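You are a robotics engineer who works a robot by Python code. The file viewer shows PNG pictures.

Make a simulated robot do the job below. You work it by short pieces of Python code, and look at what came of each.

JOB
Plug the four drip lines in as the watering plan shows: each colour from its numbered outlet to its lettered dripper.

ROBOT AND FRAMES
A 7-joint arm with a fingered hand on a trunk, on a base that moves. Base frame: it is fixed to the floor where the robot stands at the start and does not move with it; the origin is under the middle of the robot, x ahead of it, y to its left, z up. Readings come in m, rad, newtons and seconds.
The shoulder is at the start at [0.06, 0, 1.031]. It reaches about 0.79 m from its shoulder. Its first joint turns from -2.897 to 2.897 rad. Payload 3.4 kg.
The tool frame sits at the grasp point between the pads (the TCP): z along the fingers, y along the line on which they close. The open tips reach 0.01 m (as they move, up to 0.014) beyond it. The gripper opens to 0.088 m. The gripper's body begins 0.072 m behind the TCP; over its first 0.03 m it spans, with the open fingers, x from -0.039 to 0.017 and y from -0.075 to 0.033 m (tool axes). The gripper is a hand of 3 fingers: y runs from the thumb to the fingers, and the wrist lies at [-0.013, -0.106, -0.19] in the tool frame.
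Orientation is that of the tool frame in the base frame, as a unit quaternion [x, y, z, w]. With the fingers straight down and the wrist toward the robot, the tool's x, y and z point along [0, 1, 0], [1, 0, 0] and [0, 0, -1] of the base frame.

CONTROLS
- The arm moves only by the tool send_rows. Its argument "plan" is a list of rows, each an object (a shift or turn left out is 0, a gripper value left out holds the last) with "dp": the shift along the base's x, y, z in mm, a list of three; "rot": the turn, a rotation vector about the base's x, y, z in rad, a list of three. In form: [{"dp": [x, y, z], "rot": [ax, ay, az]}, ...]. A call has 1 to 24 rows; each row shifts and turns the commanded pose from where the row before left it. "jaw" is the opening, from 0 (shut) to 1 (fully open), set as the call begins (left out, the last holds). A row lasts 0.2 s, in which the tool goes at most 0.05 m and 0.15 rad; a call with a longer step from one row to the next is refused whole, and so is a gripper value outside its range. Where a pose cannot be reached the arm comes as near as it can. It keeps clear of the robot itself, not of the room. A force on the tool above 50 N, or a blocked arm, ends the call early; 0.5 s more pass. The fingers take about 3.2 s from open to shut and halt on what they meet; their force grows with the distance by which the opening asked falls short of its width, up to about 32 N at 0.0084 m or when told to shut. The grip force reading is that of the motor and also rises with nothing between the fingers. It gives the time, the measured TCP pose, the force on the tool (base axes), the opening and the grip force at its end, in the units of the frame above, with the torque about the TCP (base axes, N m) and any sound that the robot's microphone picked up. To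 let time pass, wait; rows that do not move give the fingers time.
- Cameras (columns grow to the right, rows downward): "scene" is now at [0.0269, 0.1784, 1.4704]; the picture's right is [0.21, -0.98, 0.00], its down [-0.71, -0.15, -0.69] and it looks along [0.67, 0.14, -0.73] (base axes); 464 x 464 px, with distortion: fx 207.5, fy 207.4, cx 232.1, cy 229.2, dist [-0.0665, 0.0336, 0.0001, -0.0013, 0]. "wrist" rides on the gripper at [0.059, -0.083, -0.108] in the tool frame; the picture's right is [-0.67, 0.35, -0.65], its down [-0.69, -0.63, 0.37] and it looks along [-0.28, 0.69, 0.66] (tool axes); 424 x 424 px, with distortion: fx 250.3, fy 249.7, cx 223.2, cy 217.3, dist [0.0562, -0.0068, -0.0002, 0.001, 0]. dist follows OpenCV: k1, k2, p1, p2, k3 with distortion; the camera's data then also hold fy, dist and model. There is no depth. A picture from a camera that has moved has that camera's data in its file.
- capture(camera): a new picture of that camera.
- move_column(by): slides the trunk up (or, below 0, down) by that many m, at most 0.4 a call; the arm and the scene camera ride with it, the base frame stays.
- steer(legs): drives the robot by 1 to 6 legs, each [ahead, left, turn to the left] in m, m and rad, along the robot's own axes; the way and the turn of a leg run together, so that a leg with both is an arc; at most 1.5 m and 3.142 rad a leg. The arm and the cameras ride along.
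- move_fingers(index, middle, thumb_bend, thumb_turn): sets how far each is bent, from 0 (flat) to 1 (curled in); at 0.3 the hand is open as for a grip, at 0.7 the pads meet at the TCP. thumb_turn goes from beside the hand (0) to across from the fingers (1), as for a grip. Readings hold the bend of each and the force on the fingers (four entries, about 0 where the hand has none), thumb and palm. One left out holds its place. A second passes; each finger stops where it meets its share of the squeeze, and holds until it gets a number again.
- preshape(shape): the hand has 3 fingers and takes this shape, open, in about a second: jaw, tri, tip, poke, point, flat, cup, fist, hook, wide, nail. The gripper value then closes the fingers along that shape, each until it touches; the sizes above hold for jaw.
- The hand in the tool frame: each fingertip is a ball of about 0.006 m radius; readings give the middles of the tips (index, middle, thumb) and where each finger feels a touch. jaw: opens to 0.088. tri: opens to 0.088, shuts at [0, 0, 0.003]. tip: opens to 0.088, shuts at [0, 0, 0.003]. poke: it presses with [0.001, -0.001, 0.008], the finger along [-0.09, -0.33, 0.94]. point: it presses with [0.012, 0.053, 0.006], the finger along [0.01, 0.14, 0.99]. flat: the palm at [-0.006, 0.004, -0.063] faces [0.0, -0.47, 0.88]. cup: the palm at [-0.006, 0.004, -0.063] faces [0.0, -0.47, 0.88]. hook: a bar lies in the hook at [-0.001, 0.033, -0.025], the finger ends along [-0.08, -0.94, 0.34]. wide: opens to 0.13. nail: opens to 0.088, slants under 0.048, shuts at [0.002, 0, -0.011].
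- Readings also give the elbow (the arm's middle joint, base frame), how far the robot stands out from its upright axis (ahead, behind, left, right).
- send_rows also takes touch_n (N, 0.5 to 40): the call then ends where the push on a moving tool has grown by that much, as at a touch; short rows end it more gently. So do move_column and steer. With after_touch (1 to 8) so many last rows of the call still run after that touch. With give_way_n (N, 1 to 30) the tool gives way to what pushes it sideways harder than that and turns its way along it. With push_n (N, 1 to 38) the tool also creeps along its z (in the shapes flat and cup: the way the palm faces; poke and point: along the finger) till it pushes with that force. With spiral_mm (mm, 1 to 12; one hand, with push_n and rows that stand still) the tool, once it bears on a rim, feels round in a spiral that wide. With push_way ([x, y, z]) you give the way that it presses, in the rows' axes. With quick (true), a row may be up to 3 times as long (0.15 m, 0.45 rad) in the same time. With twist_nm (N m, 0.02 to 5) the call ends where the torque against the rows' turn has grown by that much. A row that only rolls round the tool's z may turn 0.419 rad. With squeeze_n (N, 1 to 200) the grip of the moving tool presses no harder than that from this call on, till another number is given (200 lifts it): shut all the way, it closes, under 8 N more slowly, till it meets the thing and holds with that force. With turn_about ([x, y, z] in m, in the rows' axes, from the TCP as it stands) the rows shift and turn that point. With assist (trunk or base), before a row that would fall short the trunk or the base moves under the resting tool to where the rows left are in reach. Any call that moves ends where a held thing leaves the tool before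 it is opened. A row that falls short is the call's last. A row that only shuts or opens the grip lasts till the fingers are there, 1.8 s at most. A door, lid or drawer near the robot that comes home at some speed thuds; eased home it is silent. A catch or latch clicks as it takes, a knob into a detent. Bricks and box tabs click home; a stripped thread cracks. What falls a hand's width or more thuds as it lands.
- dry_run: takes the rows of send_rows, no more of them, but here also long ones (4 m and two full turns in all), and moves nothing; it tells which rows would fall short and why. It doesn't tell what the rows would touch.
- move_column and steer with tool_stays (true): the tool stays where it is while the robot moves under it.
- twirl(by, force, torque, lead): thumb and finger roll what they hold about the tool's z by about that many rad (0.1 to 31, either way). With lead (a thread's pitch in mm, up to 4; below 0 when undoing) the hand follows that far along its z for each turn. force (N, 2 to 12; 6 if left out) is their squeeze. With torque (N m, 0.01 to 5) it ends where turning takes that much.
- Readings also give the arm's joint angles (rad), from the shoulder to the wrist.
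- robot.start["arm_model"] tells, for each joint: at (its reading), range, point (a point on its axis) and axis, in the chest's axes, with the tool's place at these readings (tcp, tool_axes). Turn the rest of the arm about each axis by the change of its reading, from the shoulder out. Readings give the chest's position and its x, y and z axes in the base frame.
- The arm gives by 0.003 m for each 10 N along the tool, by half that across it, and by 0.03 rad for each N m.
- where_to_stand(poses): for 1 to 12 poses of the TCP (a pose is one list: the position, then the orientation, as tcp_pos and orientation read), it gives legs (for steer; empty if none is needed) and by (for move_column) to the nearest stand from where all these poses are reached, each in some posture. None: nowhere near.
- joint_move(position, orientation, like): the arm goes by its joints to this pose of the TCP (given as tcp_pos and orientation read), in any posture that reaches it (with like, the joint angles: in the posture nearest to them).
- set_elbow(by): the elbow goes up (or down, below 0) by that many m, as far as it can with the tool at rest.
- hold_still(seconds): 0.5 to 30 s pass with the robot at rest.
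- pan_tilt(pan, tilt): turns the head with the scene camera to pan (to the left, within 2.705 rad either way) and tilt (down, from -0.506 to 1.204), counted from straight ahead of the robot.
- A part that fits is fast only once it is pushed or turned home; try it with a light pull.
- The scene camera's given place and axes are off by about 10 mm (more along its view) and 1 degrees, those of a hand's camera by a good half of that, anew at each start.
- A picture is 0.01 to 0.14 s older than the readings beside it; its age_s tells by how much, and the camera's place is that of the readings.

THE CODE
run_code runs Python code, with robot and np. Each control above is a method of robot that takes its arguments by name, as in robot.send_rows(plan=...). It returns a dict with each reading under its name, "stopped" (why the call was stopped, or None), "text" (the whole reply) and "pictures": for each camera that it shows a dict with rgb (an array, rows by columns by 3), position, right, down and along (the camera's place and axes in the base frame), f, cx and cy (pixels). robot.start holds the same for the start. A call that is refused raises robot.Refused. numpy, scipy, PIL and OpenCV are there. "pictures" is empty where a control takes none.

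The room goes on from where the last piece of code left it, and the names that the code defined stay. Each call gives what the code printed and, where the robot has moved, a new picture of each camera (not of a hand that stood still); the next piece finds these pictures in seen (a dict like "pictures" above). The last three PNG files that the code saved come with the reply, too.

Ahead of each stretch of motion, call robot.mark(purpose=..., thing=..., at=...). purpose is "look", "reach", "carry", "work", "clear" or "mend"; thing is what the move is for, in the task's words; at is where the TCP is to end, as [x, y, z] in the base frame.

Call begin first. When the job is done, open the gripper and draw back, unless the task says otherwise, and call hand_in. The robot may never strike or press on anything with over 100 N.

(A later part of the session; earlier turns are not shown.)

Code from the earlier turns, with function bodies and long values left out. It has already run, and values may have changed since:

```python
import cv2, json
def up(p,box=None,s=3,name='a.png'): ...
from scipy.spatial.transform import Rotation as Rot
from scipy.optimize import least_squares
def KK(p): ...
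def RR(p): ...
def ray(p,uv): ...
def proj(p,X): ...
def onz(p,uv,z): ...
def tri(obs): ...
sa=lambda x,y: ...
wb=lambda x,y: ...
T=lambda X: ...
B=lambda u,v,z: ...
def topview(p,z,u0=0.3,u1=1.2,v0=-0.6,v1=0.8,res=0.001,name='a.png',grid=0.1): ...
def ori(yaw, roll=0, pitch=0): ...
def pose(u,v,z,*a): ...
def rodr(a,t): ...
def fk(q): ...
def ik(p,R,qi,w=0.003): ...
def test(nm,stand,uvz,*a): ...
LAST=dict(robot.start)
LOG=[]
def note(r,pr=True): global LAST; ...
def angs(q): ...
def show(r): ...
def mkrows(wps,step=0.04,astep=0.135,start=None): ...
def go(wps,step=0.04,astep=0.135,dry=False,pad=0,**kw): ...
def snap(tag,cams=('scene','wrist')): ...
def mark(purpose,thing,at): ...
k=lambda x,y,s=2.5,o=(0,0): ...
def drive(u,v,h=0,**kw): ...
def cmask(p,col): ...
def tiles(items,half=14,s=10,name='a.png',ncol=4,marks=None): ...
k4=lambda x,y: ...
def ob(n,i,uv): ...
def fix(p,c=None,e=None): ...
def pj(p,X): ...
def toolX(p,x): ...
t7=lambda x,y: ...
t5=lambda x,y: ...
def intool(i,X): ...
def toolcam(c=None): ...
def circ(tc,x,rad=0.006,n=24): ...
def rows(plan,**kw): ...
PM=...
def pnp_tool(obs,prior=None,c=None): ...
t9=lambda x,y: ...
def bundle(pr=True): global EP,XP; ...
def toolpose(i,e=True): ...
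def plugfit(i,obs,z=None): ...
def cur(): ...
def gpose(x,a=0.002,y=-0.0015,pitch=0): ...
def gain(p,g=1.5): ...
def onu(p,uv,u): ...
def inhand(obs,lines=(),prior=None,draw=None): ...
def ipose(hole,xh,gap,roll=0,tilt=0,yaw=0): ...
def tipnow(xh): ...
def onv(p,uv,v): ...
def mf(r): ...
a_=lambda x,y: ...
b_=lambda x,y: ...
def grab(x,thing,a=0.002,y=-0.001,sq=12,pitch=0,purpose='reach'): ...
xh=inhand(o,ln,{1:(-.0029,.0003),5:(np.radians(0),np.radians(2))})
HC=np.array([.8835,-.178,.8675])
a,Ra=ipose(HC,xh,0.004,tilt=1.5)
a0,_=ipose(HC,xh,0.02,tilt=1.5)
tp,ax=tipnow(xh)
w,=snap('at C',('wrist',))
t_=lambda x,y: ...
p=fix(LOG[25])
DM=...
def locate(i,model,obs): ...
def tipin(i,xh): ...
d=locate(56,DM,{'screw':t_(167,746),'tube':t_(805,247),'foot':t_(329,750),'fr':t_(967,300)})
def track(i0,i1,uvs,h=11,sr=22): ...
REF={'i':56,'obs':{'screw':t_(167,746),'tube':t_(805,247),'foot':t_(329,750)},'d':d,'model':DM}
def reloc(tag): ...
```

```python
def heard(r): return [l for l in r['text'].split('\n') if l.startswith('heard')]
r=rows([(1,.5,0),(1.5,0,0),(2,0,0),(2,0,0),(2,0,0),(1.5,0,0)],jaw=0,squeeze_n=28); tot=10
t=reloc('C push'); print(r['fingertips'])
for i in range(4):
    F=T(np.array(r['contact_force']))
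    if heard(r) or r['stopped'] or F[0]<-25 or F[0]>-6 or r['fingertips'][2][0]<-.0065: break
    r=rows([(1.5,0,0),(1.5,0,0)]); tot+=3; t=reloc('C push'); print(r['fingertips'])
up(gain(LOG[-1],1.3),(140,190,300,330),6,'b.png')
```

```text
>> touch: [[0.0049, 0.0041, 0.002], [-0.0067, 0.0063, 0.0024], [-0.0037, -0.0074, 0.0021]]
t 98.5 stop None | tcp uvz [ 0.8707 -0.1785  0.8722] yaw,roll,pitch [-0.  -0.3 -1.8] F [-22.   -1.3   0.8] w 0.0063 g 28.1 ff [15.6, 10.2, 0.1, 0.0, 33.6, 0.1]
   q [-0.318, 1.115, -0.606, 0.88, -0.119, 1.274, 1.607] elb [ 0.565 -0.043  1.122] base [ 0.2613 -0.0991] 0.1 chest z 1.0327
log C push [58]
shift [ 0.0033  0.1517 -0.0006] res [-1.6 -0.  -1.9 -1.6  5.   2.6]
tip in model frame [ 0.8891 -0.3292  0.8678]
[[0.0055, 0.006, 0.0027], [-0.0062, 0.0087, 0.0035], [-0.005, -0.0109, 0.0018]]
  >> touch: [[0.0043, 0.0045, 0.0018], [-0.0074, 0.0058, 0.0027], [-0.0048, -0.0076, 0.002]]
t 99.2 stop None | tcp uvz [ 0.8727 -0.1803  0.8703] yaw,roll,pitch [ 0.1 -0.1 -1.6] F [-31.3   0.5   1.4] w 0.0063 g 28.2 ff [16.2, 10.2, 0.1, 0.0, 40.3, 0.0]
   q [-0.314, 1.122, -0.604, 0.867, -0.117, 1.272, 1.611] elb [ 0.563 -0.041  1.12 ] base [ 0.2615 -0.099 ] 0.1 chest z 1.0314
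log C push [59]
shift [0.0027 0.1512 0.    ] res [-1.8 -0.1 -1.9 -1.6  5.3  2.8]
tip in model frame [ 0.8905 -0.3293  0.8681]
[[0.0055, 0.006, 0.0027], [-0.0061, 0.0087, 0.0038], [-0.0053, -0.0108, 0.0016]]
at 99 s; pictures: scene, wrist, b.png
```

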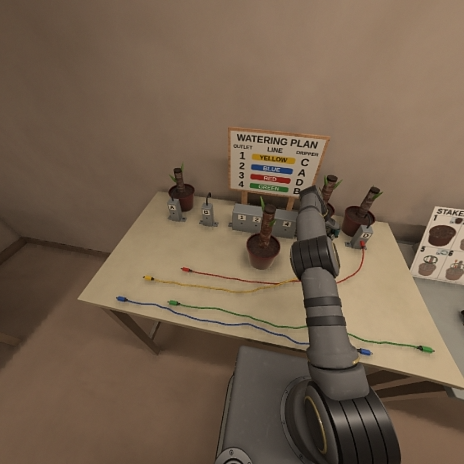

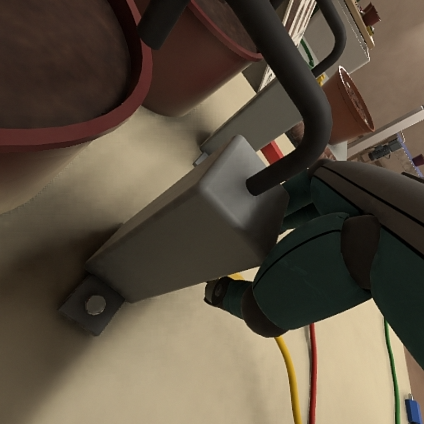

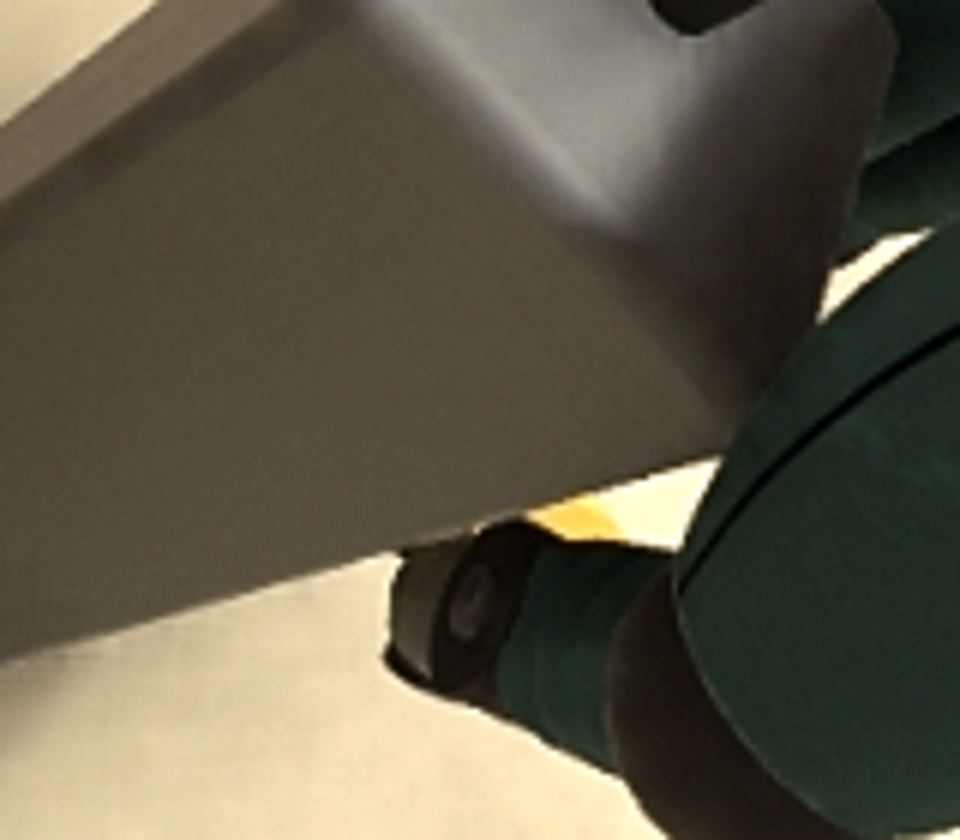

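```python
r=rows([(-3,0,0),(-3,0,0),(-3,0,0),(-2.5,0,0)]); t=reloc('C unload'); print(r['fingertips'],r['wrist_torque']); i1=len(LOG)-1
r=rows([(-1.5,0,0),(-1.5,0,0)]); t=reloc('C pull'); print(r['fingertips'],r['wrist_torque'])
tiles([(gain(LOG[j],1.4),(215,272)) for j in (57,59,i1,i1+1)],half=40,s=7,ncol=2)
```

```text
>> touch: [[0.0056, 0.0049, 0.0035], [-0.0072, 0.0061, 0.003], [-0.0034, -0.0085, 0.0019]]
t 101.0 stop None | tcp uvz [ 0.8703 -0.1774  0.8698] yaw,roll,pitch [-0.1  0.1 -2.2] F [ 2.4 -0.5  1.7] w 0.0064 g 27.7 ff [18.0, 9.6, 0.1, 0.1, 28.9, 0.0]
   q [-0.33, 1.091, -0.607, 0.92, -0.119, 1.26, 1.609] elb [ 0.561 -0.043  1.128] base [ 0.2617 -0.0991] 0.1 chest z 1.0325
log C unload [60]
shift [0.0016 0.1509 0.0002] res [-1.7 -0.1 -1.7 -1.3  4.8  2.3]
tip in model frame [ 0.8876 -0.329   0.8678]
[[0.0049, 0.0075, 0.0028], [-0.0062, 0.0095, 0.0029], [-0.0037, -0.0109, 0.0011]] [0.06, -0.17, 0.02]
  >> touch: [[0.0043, 0.0022, 0.0021], [-0.0091, 0.0081, 0.003], [-0.0069, -0.0084, 0.0008]]
t 102.7 stop None | tcp uvz [ 0.8659 -0.1799  0.8711] yaw,roll,pitch [-0.1  0.2 -2.9] F [-0.1  0.4 -0.5] w 0.0063 g 28.6 ff [12.9, 12.1, 0.0, 0.0, 25.5, 0.1]
   q [-0.332, 1.089, -0.607, 0.923, -0.12, 1.271, 1.604] elb [ 0.558 -0.044  1.128] base [ 0.2616 -0.0991] 0.1 chest z 1.0325
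log C pull [61]
shift [0.0018 0.1505 0.0004] res [-0.7 -0.1 -1.5 -1.4  3.4  2.4]
tip in model frame [ 0.8848 -0.3283  0.8677]
[[0.0053, 0.004, 0.0015], [-0.0065, 0.01, 0.0041], [-0.008, -0.0109, 0.0002]] [0.01, 0.02, -0.03]
at 103 s; pictures: scene, wrist, a.png
```

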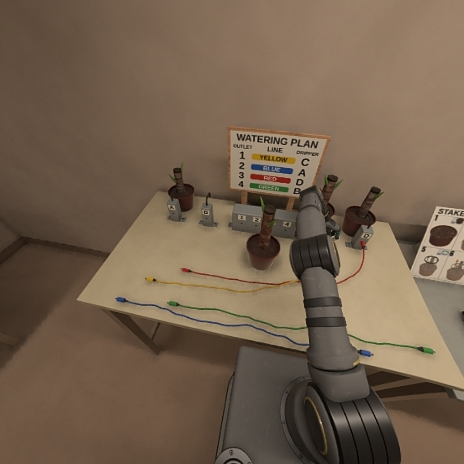

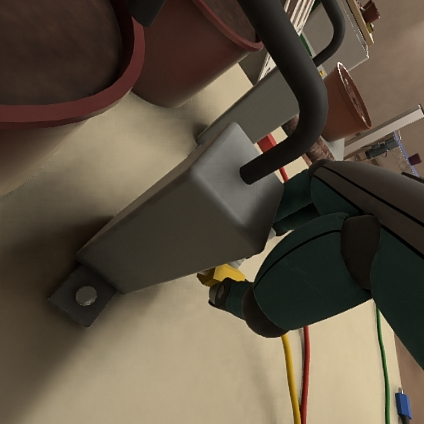

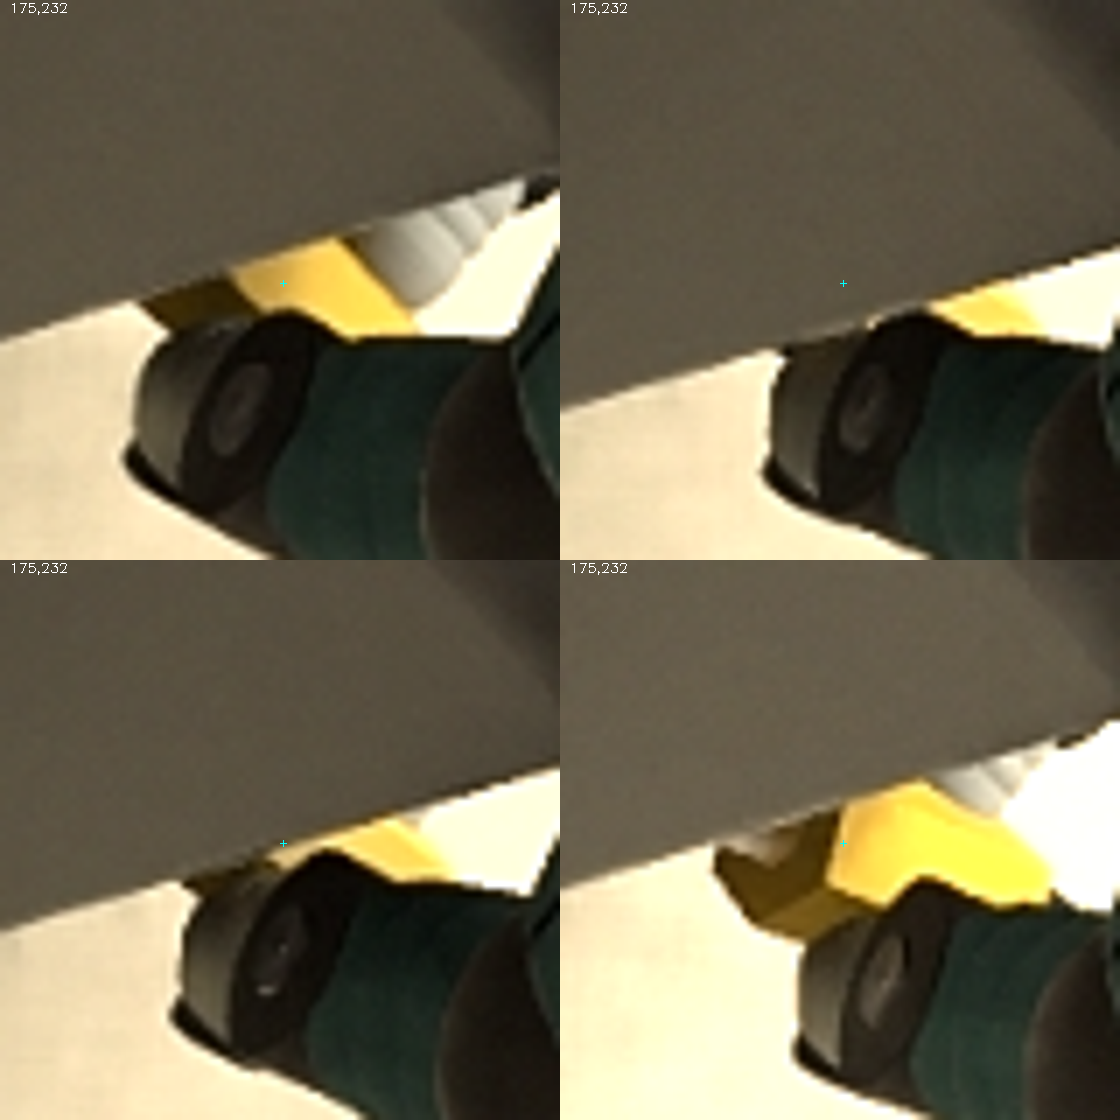

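```python
mark('mend','yellow line, plug at dripper C',B(.825,-.178,.868))
r=rows([(-4,0,0),(-8,0,0),(-10,0,0),(-10,0,0),(-6,0,0),(-2,0,0)],jaw=0,squeeze_n=12)
w,=snap('C back',('wrist',)); print(r['fingertips'],T(cur()[0]))
tiles([(gain(w,1.4),(215,270))],half=45,s=12,ncol=1)
```

```text
>> touch: [[0.0056, 0.0019, 0.0015], [-0.0094, 0.0055, 0.0041], [-0.0037, -0.0092, 0.0026]]
t 104.5 stop None | tcp uvz [ 0.8262 -0.178   0.8701] yaw,roll,pitch [-0.1  0.1 -2.8] F [ 0.1 -0.9 -1.5] w 0.0075 g 12.2 ff [6.4, 4.9, 0.0, 0.0, 11.3, 0.0]
   q [-0.454, 0.923, -0.646, 1.265, -0.161, 1.126, 1.646] elb [ 0.533 -0.023  1.168] base [ 0.2616 -0.0991] 0.1 chest z 1.0325
log C back [62]
[[0.0058, 0.006, 0.0028], [-0.0088, 0.009, 0.0026], [-0.0048, -0.0132, 0.0026]] [ 0.826  -0.18    0.8699]
at 105 s; pictures: scene, wrist, a.png
```

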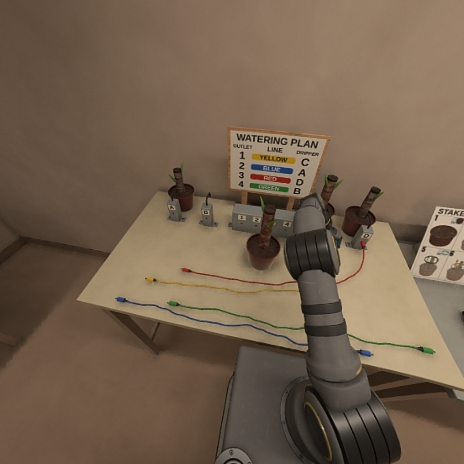

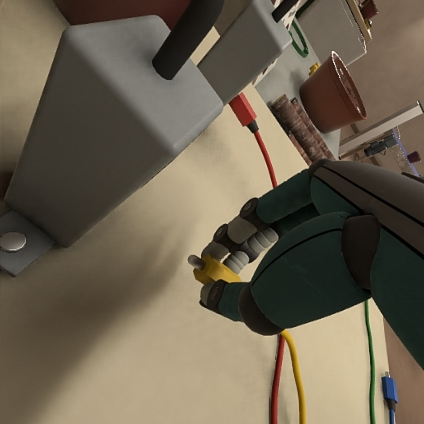

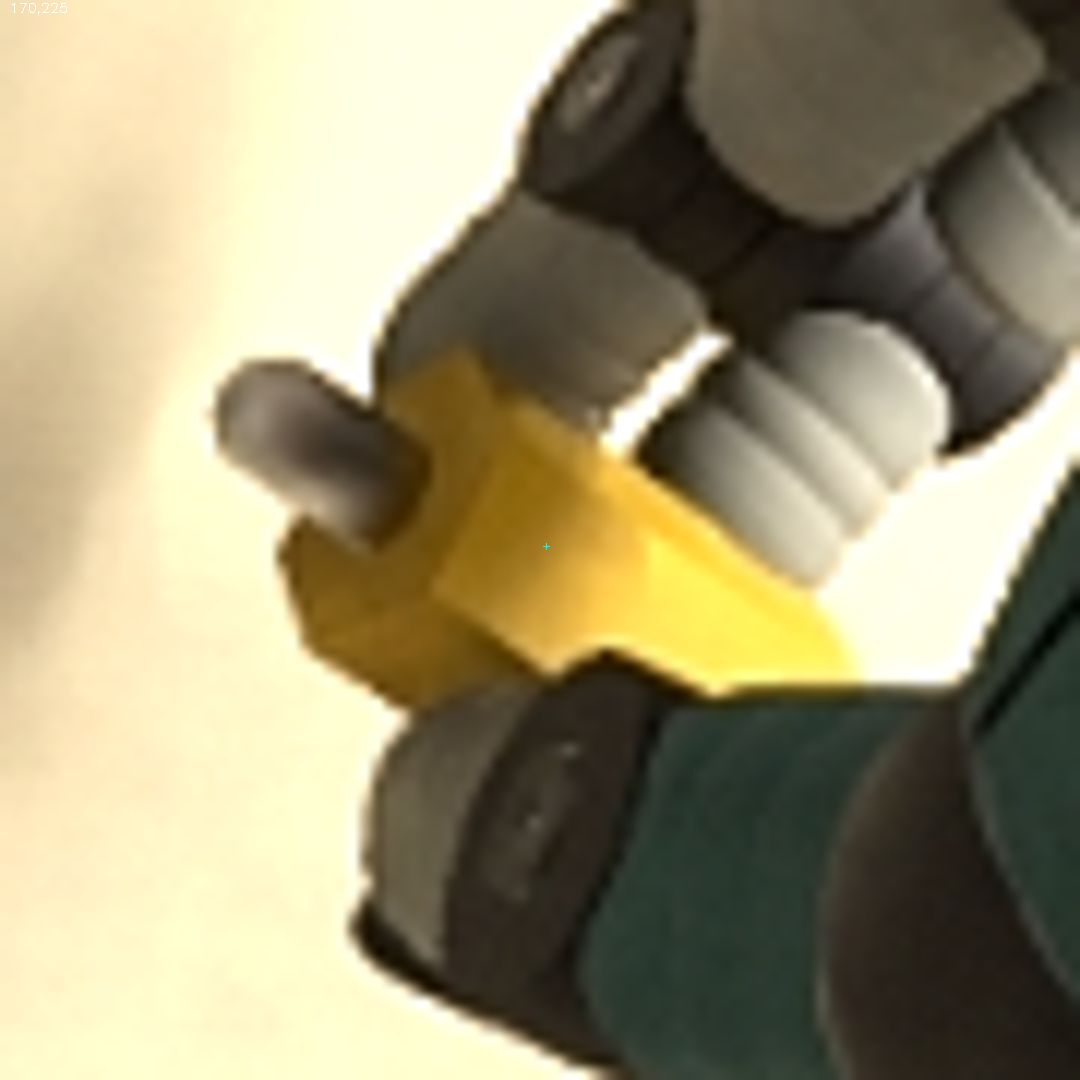

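```python
PM[8]=(-.012,.0075,0)
t_=lambda x,y:k(x,y,12,(170,225))
o={0:t_(466,349),1:t_(512,428),2:t_(436,587),3:t_(308,648),7:t_(274,556),'t':t_(244,399),8:t_(822,603)}
ln=[((0,8),t_(625,458)),((2,5),t_(548,670)),((3,6),t_(405,712)),((1,4),t_(720,572))]
inhand(o,ln); xh=inhand(o,ln,{1:(-.0029,.0003),5:(np.radians(-13),np.radians(2))})
t_=lambda x,y:k(x,y,1,(0,0))
print(pj(fix(LOG[62]),np.array([DM[n]+REF['d'] for n in DM])))
tiles([(gain(LOG[62],1.6),c) for c in pj(fix(LOG[62]),np.array([DM[n]+REF['d'] for n in DM]))],half=20,s=8,ncol=4)
```

```text
centre [-2.4 -3.3  0.9] rpy [-18.3   3.4 -10.7] sd [0.5 0.7 1. ] [0.8 0.9 0.6] tip [17.  -7.  -0.3] res [ 0.1 -1.1 -0.2 -0.4 -1.1 -0.1 -0.3  0.6 -0.2  0.3  1.8  0.6  0.2 -0.4  0.2  0.9 -0.7 -0.7]
centre [-2.6 -3.   1.4] rpy [-18.5   3.3 -10.8] sd [0.2 0.3 0.4] [0.8 0.8 0.6] tip [16.8 -6.7  0.2] res [ 0.1 -0.9 -0.4 -0.3 -1.2 -0.  -0.2  0.6 -0.   0.2  1.9  0.8 -0.  -0.7  0.1  0.9 -0.4 -0.8 -0.2  1.1]
[[ 12.3582 237.5762]
 [159.6149  66.636 ]
 [ 67.3859 246.0445]
 [223.4569 103.0252]]
at 105 s; pictures: a.png
```

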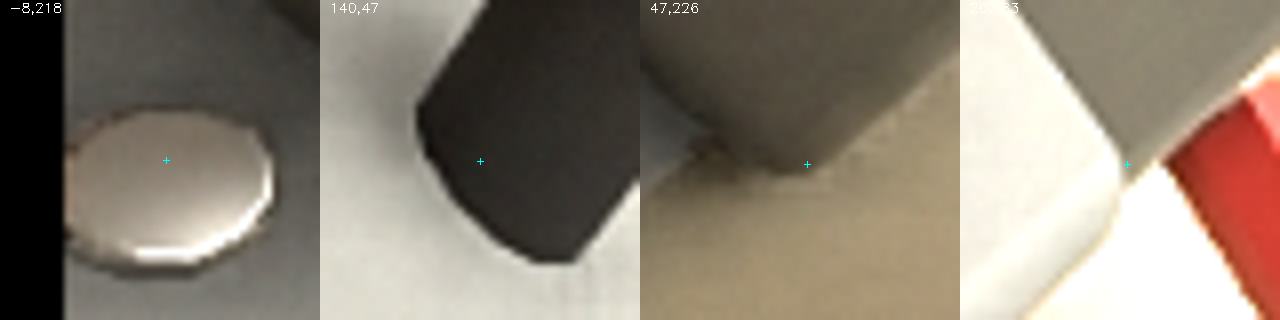

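```python
d=locate(62,DM,{'screw':k(160,182,8,(-8,218)),'tube':k(470-320,200,8,(140,47)),'foot':k(803-640,178,8,(47,226)),'fr':k(1121-960,190,8,(203,83))})
HM=np.array([.8835,-.3286,.8674])
HC=HM+T(d); print(HC)
a,Ra=ipose(HC,xh,0.004)
r=go([(a,Ra)],step=0.008,astep=0.06)
w,=snap('at C 2',('wrist',)); i=len(LOG)-1
pr=pj(fix(w),np.array([DM[n]+d for n in DM])); print(pr)
up(gain(w,1.2),(40,100,320,340),4,'b.png')
```

```text
shift [ 0.0019  0.1508 -0.0004] res [ 0.2 -0.1  0.1 -0.3 -0.1  0.4 -0.3  0.2]
[ 0.8854 -0.1778  0.867 ]
  >> touch: [[0.0048, 0.0023, 0.0022], [-0.0101, 0.0064, 0.0029], [-0.0064, -0.0097, 0.0024]]
  >> joints allow a turn about the tool's z of: [0.0, -3.142]
t 106.3 stop None | tcp uvz [ 0.8634 -0.1798  0.8678] yaw,roll,pitch [-10.6  -0.3  -2.8] F [-1.8  0.8  0.1] w 0.0075 g 12.2 ff [5.1, 5.4, 0.0, 0.0, 12.7, 0.0]
   q [-0.276, 1.192, -0.613, 0.733, -0.07, 1.456, 1.728] elb [ 0.571 -0.054  1.1  ] base [ 0.2616 -0.0991] 0.1 chest z 1.0325
log at C 2 [63]
[[ 83.9216 309.1908]
 [240.5598 179.372 ]
 [124.6971 299.6388]
 [279.0406 177.911 ]]
at 106 s; pictures: scene, wrist, b.png
```

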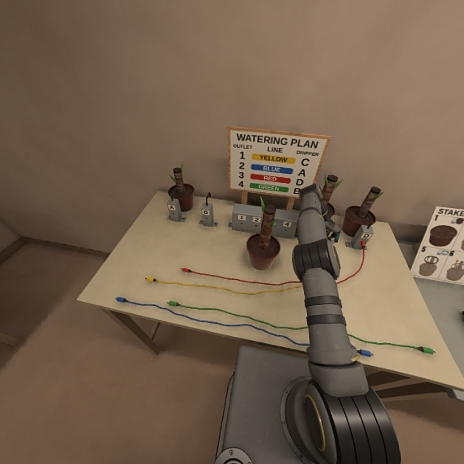

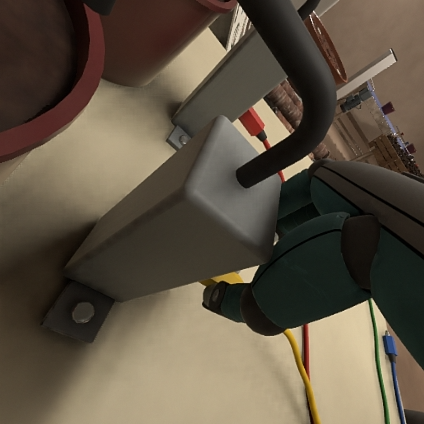

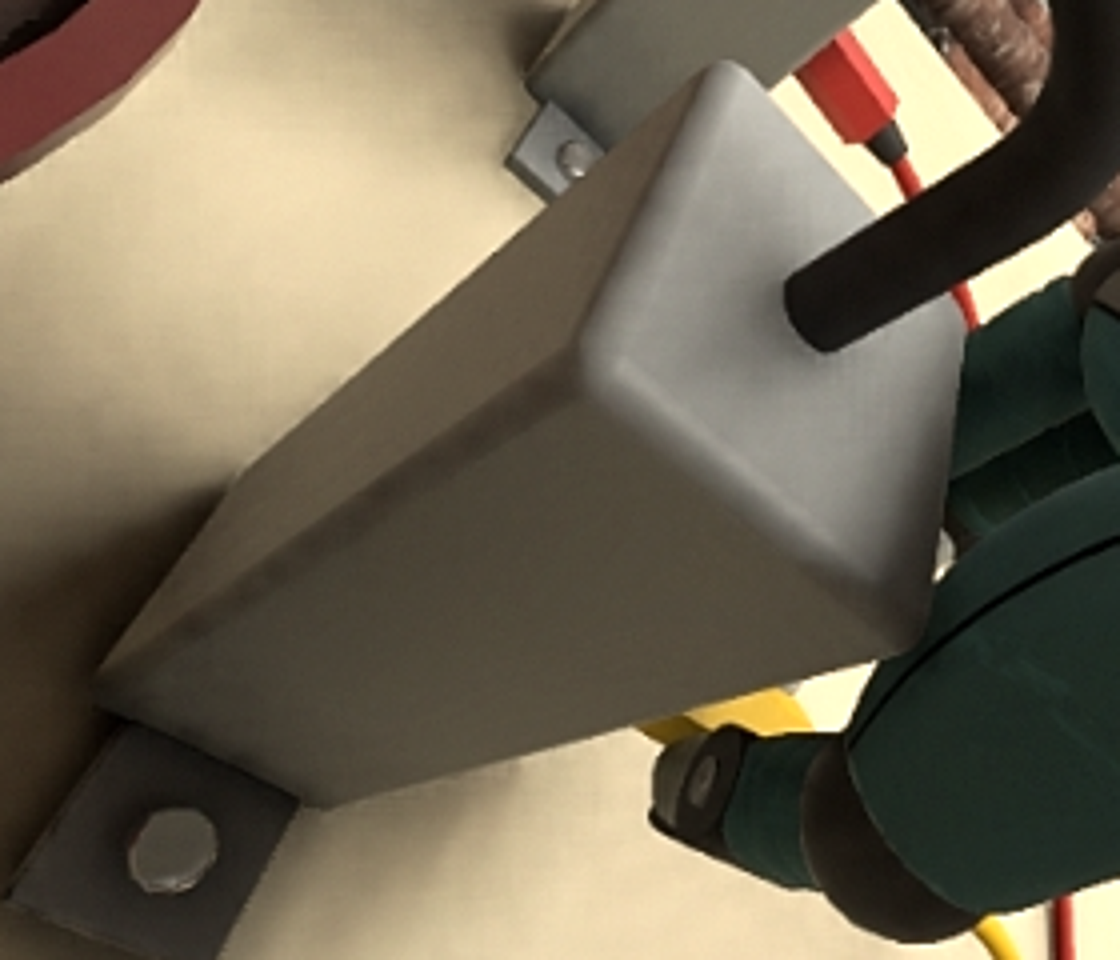

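```python
t_=lambda x,y:k(x,y,4,(40,100))
o={'screw':t_(172,848),'tube':t_(802,328),'foot':t_(326,809)}
d=locate(63,DM,o); print(T(tipin(63,xh)-d),HM, T(toolpose(63,False)[0]-d),LAST['wrist_torque'],LAST['fingertips'])
REF={'i':63,'obs':o,'d':d,'model':DM}
tc=toolcam(); mk=list(pj(tc,Rot.from_euler('xyz',xh[3:]).apply([PM[n] for n in PM])+xh[:3]))
tiles([(gain(LOG[j],1.4),(215,275)) for j in (62,63)],half=35,s=9,ncol=2,marks=[mk,mk])
```

```text
shift [ 0.0023  0.1522 -0.0001] res [-1.   0.3 -0.5 -0.2  2.  -0. ]
[ 0.8785 -0.3288  0.8659] [ 0.8835 -0.3286  0.8674] [ 0.8608 -0.3322  0.867 ] [0.06, -0.13, 0.05] [[0.0055, 0.0054, 0.0031], [-0.0088, 0.009, 0.0026], [-0.0071, -0.0132, 0.0021]]
at 106 s; pictures: a.png
```

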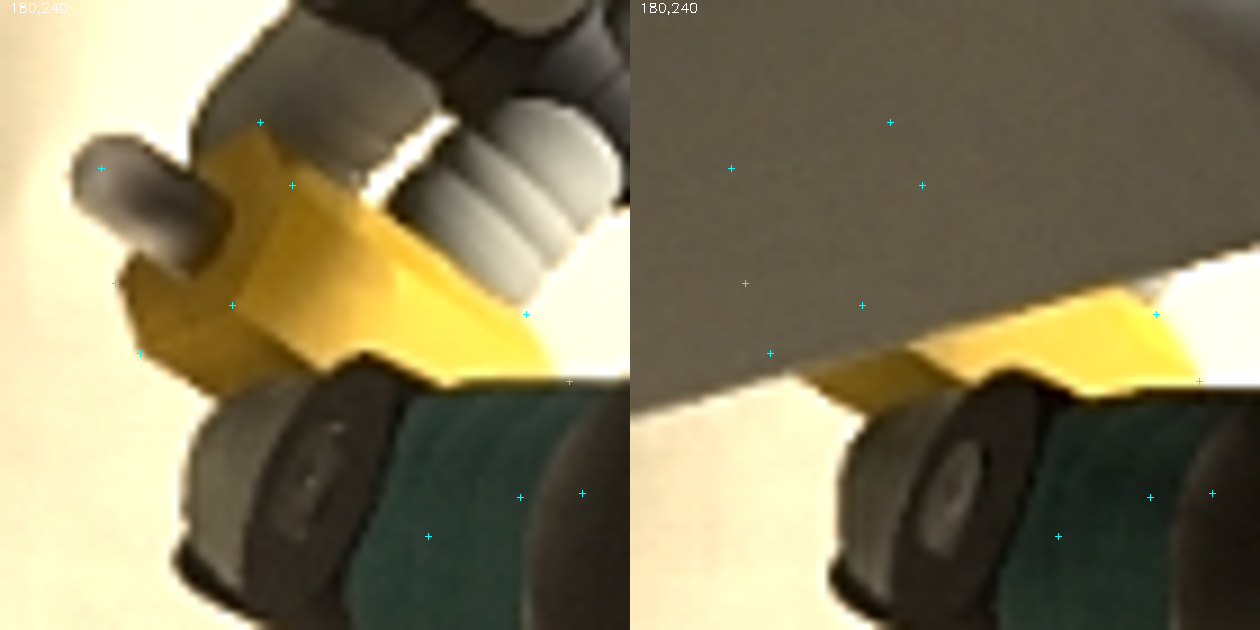

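```python
F0,F1,F4=[fix(LOG[i],None,EP[i]) for i in (0,1,4)]
for n,(a,b,c) in dict(leafR=((653,350),(893,338),(858,472)),leafRb=((641,378),(832,350),(836,490)),leafL=((588,300),(870,217),(813,402)),leafLb=((606,340),(836,288),(820,445)),manTL=((491,392),(625,212),(724,448))).items():
    X,e=tri([(F0,sa(*a)),(F1,wb(*b)),(F4,k4(*c))]); print(n,T(X),e)
POT=np.array([.762,.054])
def ring(c,r,z,n=24): return np.array([B(c[0]+r*np.cos(t),c[1]+r*np.sin(t),z) for t in np.linspace(0,2*np.pi,n,endpoint=False)])
M=np.vstack([ring(POT,.057,.915),ring(POT,.039,.82),ring(POT,.019,1.076,12),[B(.885,v,z) for v in (-.066,.192) for z in (.82,.925)],[B(.945,v,.925) for v in (-.066,.192)]])
ids=[1,51,0]
tiles([(i,pj(fix(LOG[i]),B(.80,.054,.93))[0]) for i in ids],half=70,s=4,ncol=3,marks=[list(pj(fix(LOG[i]),M)) for i in ids])
```

```text
leafR [0.7159 0.0363 1.0712] [0.0012, 0.0014, 0.0015]
leafRb [0.7366 0.0478 1.0267] [0.0031, 0.0012, 0.0026]
leafL [0.7839 0.0856 1.0925] [0.0045, 0.0027, 0.0018]
leafLb [0.7696 0.0713 1.0515] [0.0013, 0.0022, 0.0012]
manTL [0.8953 0.1907 0.924 ] [0.0037, 0.0013, 0.0026]
at 106 s; pictures: a.png
```

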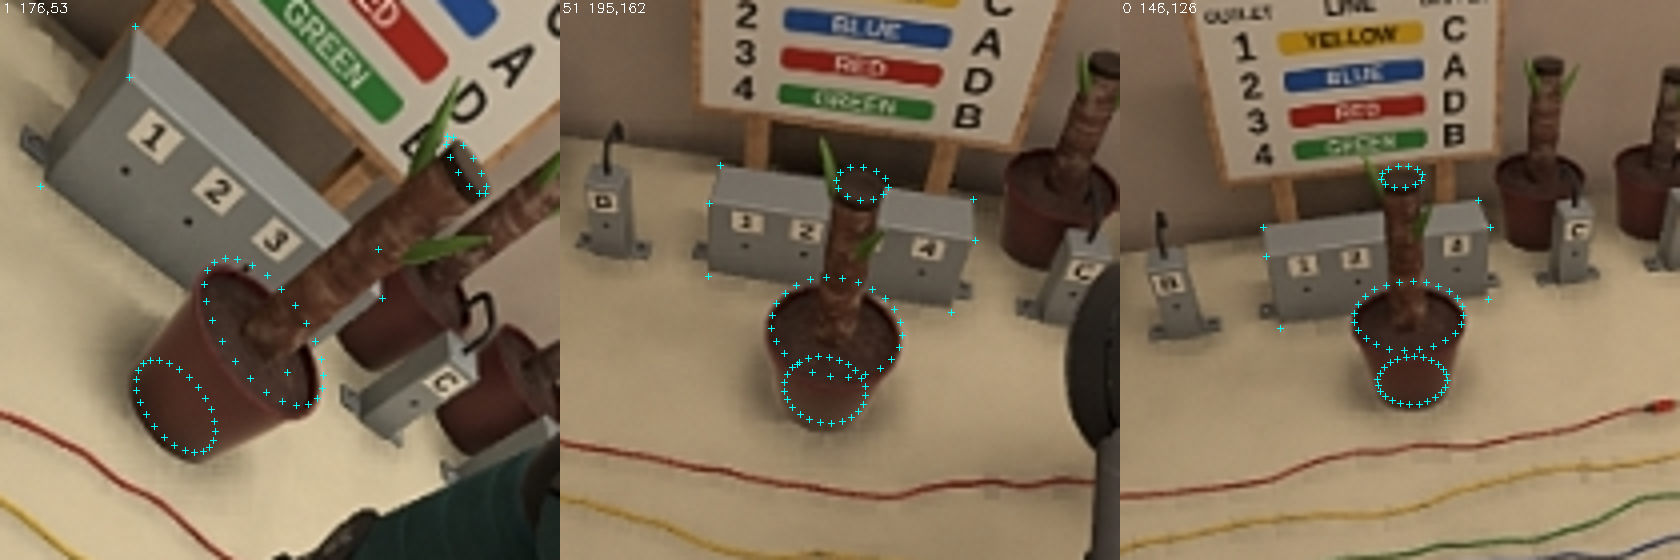

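```python
POT=np.array([.758,.054])
HC=HM+T(d)
a,Ra=ipose(HC,xh,0.004,roll=-13,tilt=3,yaw=3)
r=go([(a,Ra)],step=0.008,astep=0.07); print(r['wrist_torque'],r['fingertips'])
w,=snap('at C 3',('wrist',)); i=len(LOG)-1
pr=pj(fix(w),np.array([DM[n]+d for n in DM])); print(pr)
up(gain(w,1.2),(40,100,320,380),4,'b.png')
tiles([(gain(LOG[j],1.4),(215,275)) for j in (62,i)],half=35,s=9,ncol=2,marks=[mk,mk])
```

```text
>> touch: [[0.0048, 0.0017, 0.0021], [-0.0112, 0.0059, 0.0025], [-0.0063, -0.0087, 0.0022]]
  >> joints allow a turn about the tool's z of: [0.175, -3.142]
t 108.4 stop None | tcp uvz [ 0.8648 -0.1817  0.8704] yaw,roll,pitch [ -8.  -12.7   1.9] F [ 0.2 -0.5  0.8] w 0.0076 g 12.0 ff [5.4, 6.0, 0.0, 0.1, 11.4, 0.1]
   q [-0.422, 1.206, -0.714, 0.86, -0.195, 1.363, 1.845] elb [ 0.561 -0.021  1.099] base [ 0.2616 -0.0991] 0.1 chest z 1.0325
[0.01, -0.02, 0.02] [[0.0055, 0.0054, 0.0031], [-0.0092, 0.0106, 0.0049], [-0.007, -0.012, 0.0013]]
log at C 3 [64]
[[ 73.0328 335.1157]
 [232.9856 163.2007]
 [116.6586 326.276 ]
 [264.7784 172.5725]]
at 108 s; pictures: scene, wrist, b.png, a.png
```

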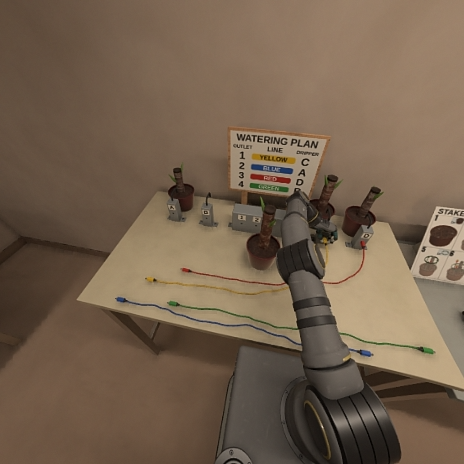

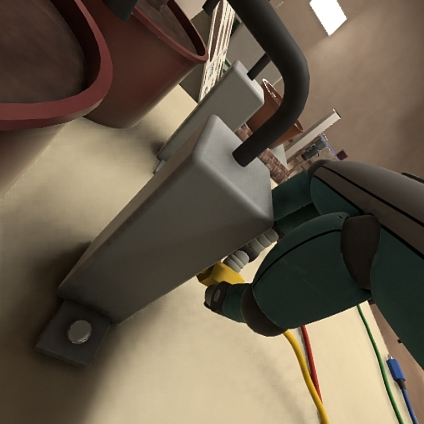

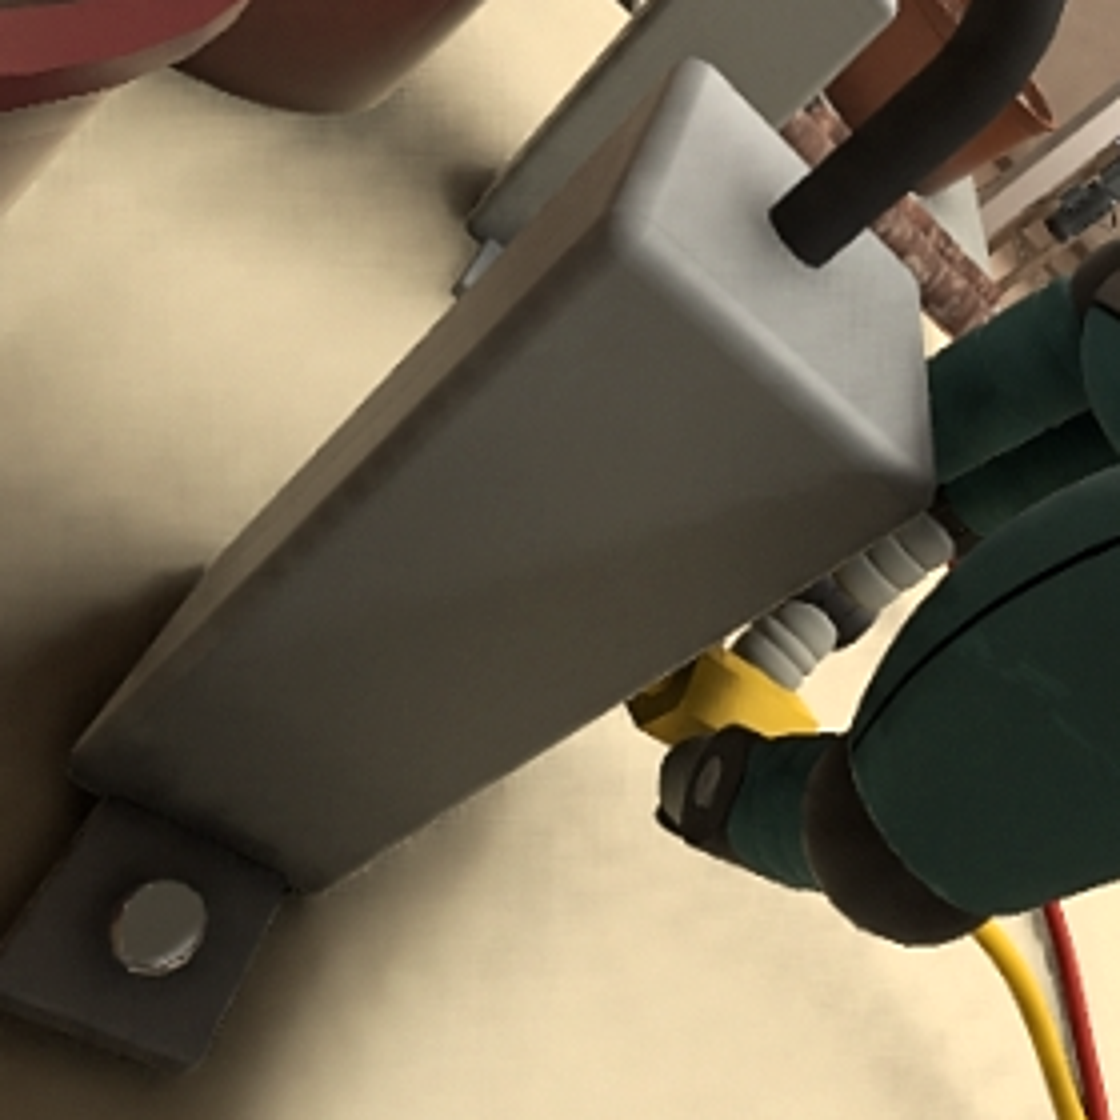

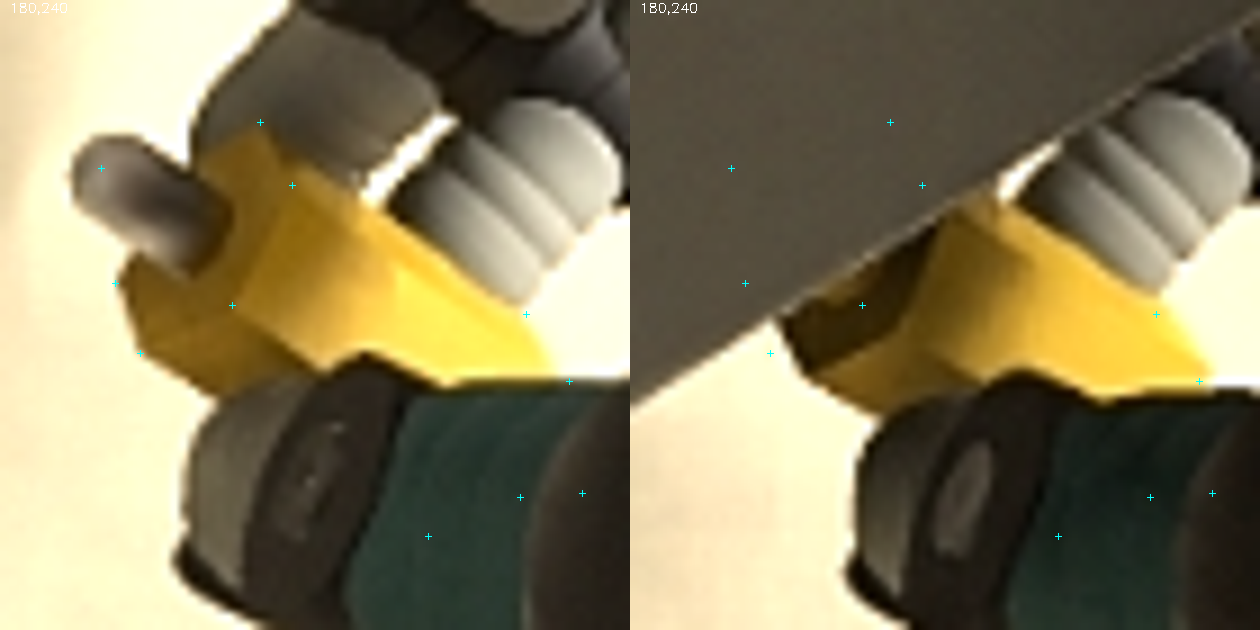

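```python
p=fix(LOG[55]); print([T(onz(p,uv,.822))[:2] for uv in [(244,200),(238,325),(226,360),(222,420)]])
mark('mend','yellow line, right plug',B(.795,-.18,.83))
r=go([(B(.83,-.18,.866),ori(-9,-5)),(B(.795,-.18,.838),ori(-10)),(B(.795,-.18,.8315),ori(-10))],step=0.01,astep=0.07)
r=rows([(0,0,0)],jaw=0.36)
w,=snap('yR down',('wrist',)); print(T(cur()[0]))
tiles([(gain(w,1.3),(215,270))],half=45,s=12,ncol=1)
```

```text
[array([ 0.7459, -0.3118]), array([ 0.7003, -0.1932]), array([ 0.7008, -0.1661]), array([ 0.6892, -0.1355])]
  >> touch: [[0.0043, 0.0026, 0.0021], [-0.0093, 0.0075, 0.0032], [-0.0056, -0.0086, 0.0018]]
  >> joints allow a turn about the tool's z of: [1.047, -1.571]
t 110.8 stop None | tcp uvz [ 0.7957 -0.1779  0.8308] yaw,roll,pitch [-9.7 -0.2 -0. ] F [-0.4 -0.5  0.8] w 0.0078 g 11.9 ff [5.8, 6.3, 0.1, 0.0, 12.0, 0.0]
   q [-0.517, 0.941, -0.67, 1.417, -0.122, 1.058, 1.848] elb [ 0.531 -0.009  1.167] base [ 0.2616 -0.0991] 0.1 chest z 1.0325
  >> mean force: [0.26, 0.08, -0.12]
t 112.5 stop None | tcp uvz [ 0.7956 -0.1781  0.8309] yaw,roll,pitch [-9.7 -0.2 -0. ] F [-0.3 -0.3  0. ] w 0.0319 g 0.0 ff [0.1, 0.0, 0.1, 0.0, 0.0, 0.0]
   q [-0.517, 0.941, -0.67, 1.417, -0.122, 1.058, 1.848] elb [ 0.531 -0.009  1.167] base [ 0.2616 -0.0991] 0.1 chest z 1.0325
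log yR down [65]
[ 0.7956 -0.1785  0.8318]
at 113 s; pictures: scene, wrist, a.png
```

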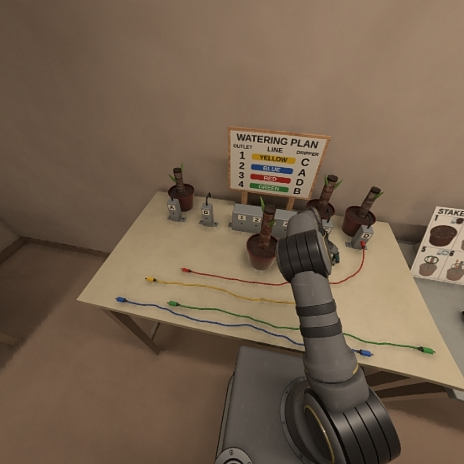

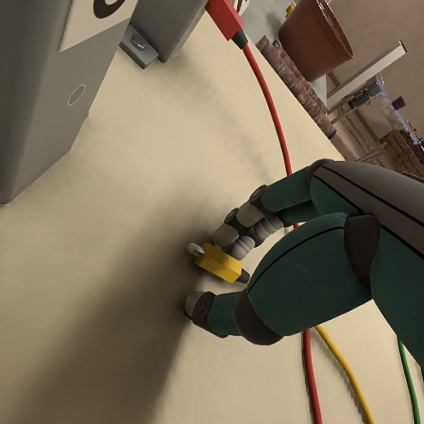

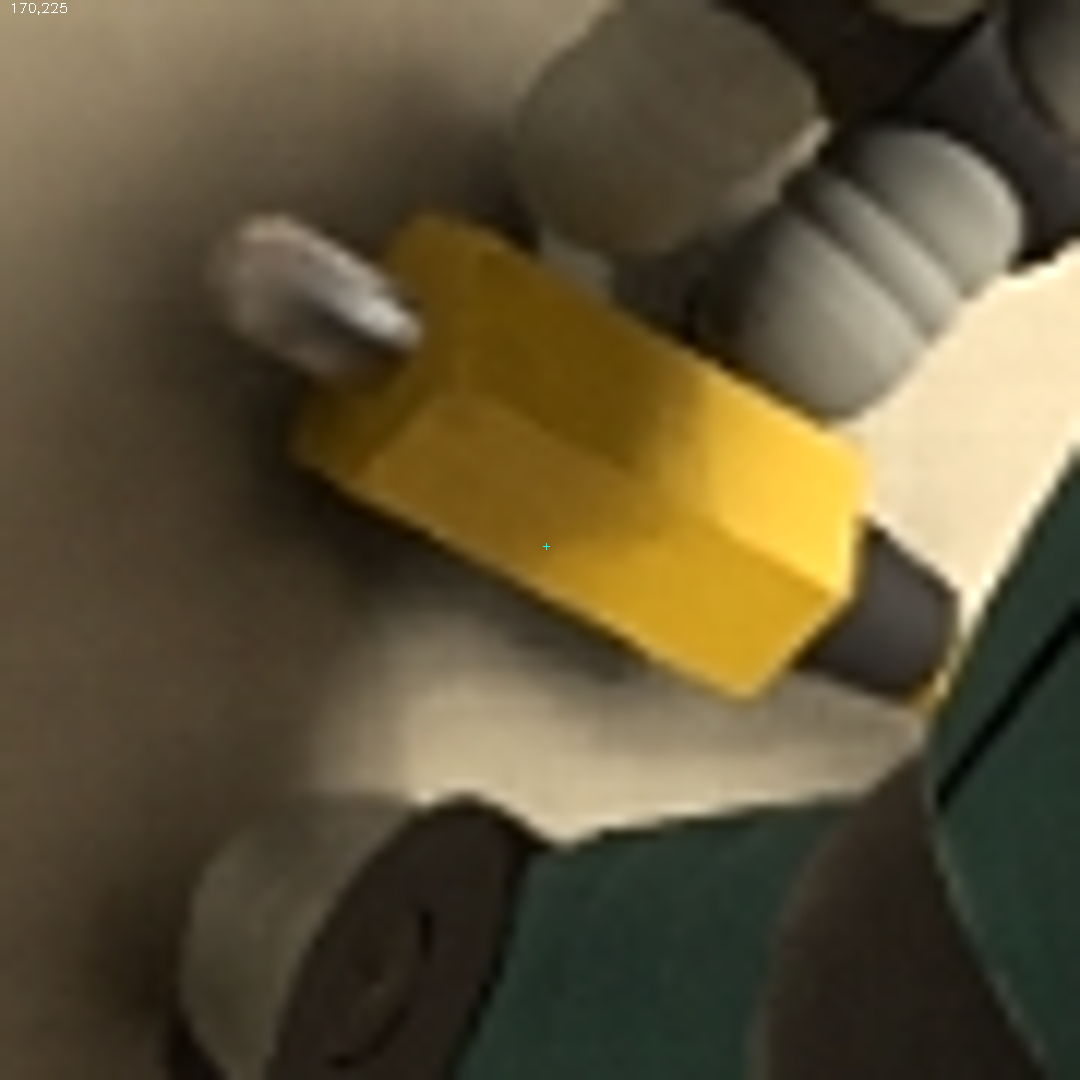

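```python
t_=lambda x,y:k(x,y,12,(170,225))
x=plugfit(65,{1:t_(486,250),2:t_(452,392),3:t_(358,490),4:t_(874,455),5:t_(846,599),6:t_(748,704),'t':t_(240,256)})
def grab(x,thing,a=0.003,y=-0.001,sq=12,purpose='reach',high=True,press=6):
    g,Rg=gpose(x,a,y,0); mark(purpose,thing,g)
    plan=mkrows(([(g+[0,0,.012],Rg)] if high else [])+[(g+[0,0,.003],Rg)],step=0.011,astep=0.07)+[{'dp':[0,0,-2.]},{'dp':[0,0,-1.3]}]
    r=note(robot.send_rows(plan=plan))
    for i in range(3):
        if sum(r['finger forces'])<0.6: r=rows([(0,0,-1.5)])
    F=sum(r['finger forces']); dz=-(press-F)/3.6
    r=rows([(0,0,dz)]+[(0,0,0)]*6,jaw=0,squeeze_n=sq)
    w,=snap('closed '+thing,('wrist',)); print(T(cur()[0]),T(g),r['fingertips'])
    tiles([(gain(w,1.3),(210,262))],half=45,s=10,ncol=1)
    return r
r=grab(x,'yellow line, right plug',purpose='mend',high=False)
```

```text
plug u,v,yaw [ 0.7933 -0.1853  5.1428] rms 0.79
t 114.3 stop None | tcp uvz [ 0.7894 -0.1857  0.8292] yaw,roll,pitch [ 5. -0.  0.] F [0.5 0.6 1.1] w 0.032 g 0.0 ff [0.6, 0.0, 0.0, 0.0, 0.6, 0.1]
   q [-0.553, 0.838, -0.677, 1.613, -0.222, 0.812, 1.7] elb [ 0.514 -0.011  1.186] base [ 0.2616 -0.0991] 0.1 chest z 1.0325
  >> mean force: [0.48, -0.88, 6.07]
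  >> touch: [[0.0047, 0.0064, 0.0039], [-0.0087, 0.0053, 0.0019], [-0.0005, -0.0092, 0.004]]
t 116.2 stop None | tcp uvz [ 0.7898 -0.1861  0.8307] yaw,roll,pitch [ 5.  -0.   0.1] F [-0.  -0.5  5.8] w 0.0085 g 12.0 ff [10.4, 3.7, 0.0, 0.1, 13.1, 0.0]
   q [-0.55, 0.84, -0.677, 1.611, -0.222, 0.81, 1.7] elb [ 0.513 -0.008  1.188] base [ 0.2616 -0.0991] 0.1 chest z 1.0322
log closed yellow line, right plug [66]
[ 0.7895 -0.1872  0.8295] [ 0.7904 -0.1865  0.83  ] [[0.0033, 0.0097, 0.0034], [-0.0094, 0.009, 0.0032], [0.0001, -0.0119, 0.0021]]
at 116 s; pictures: scene, wrist, a.png
```

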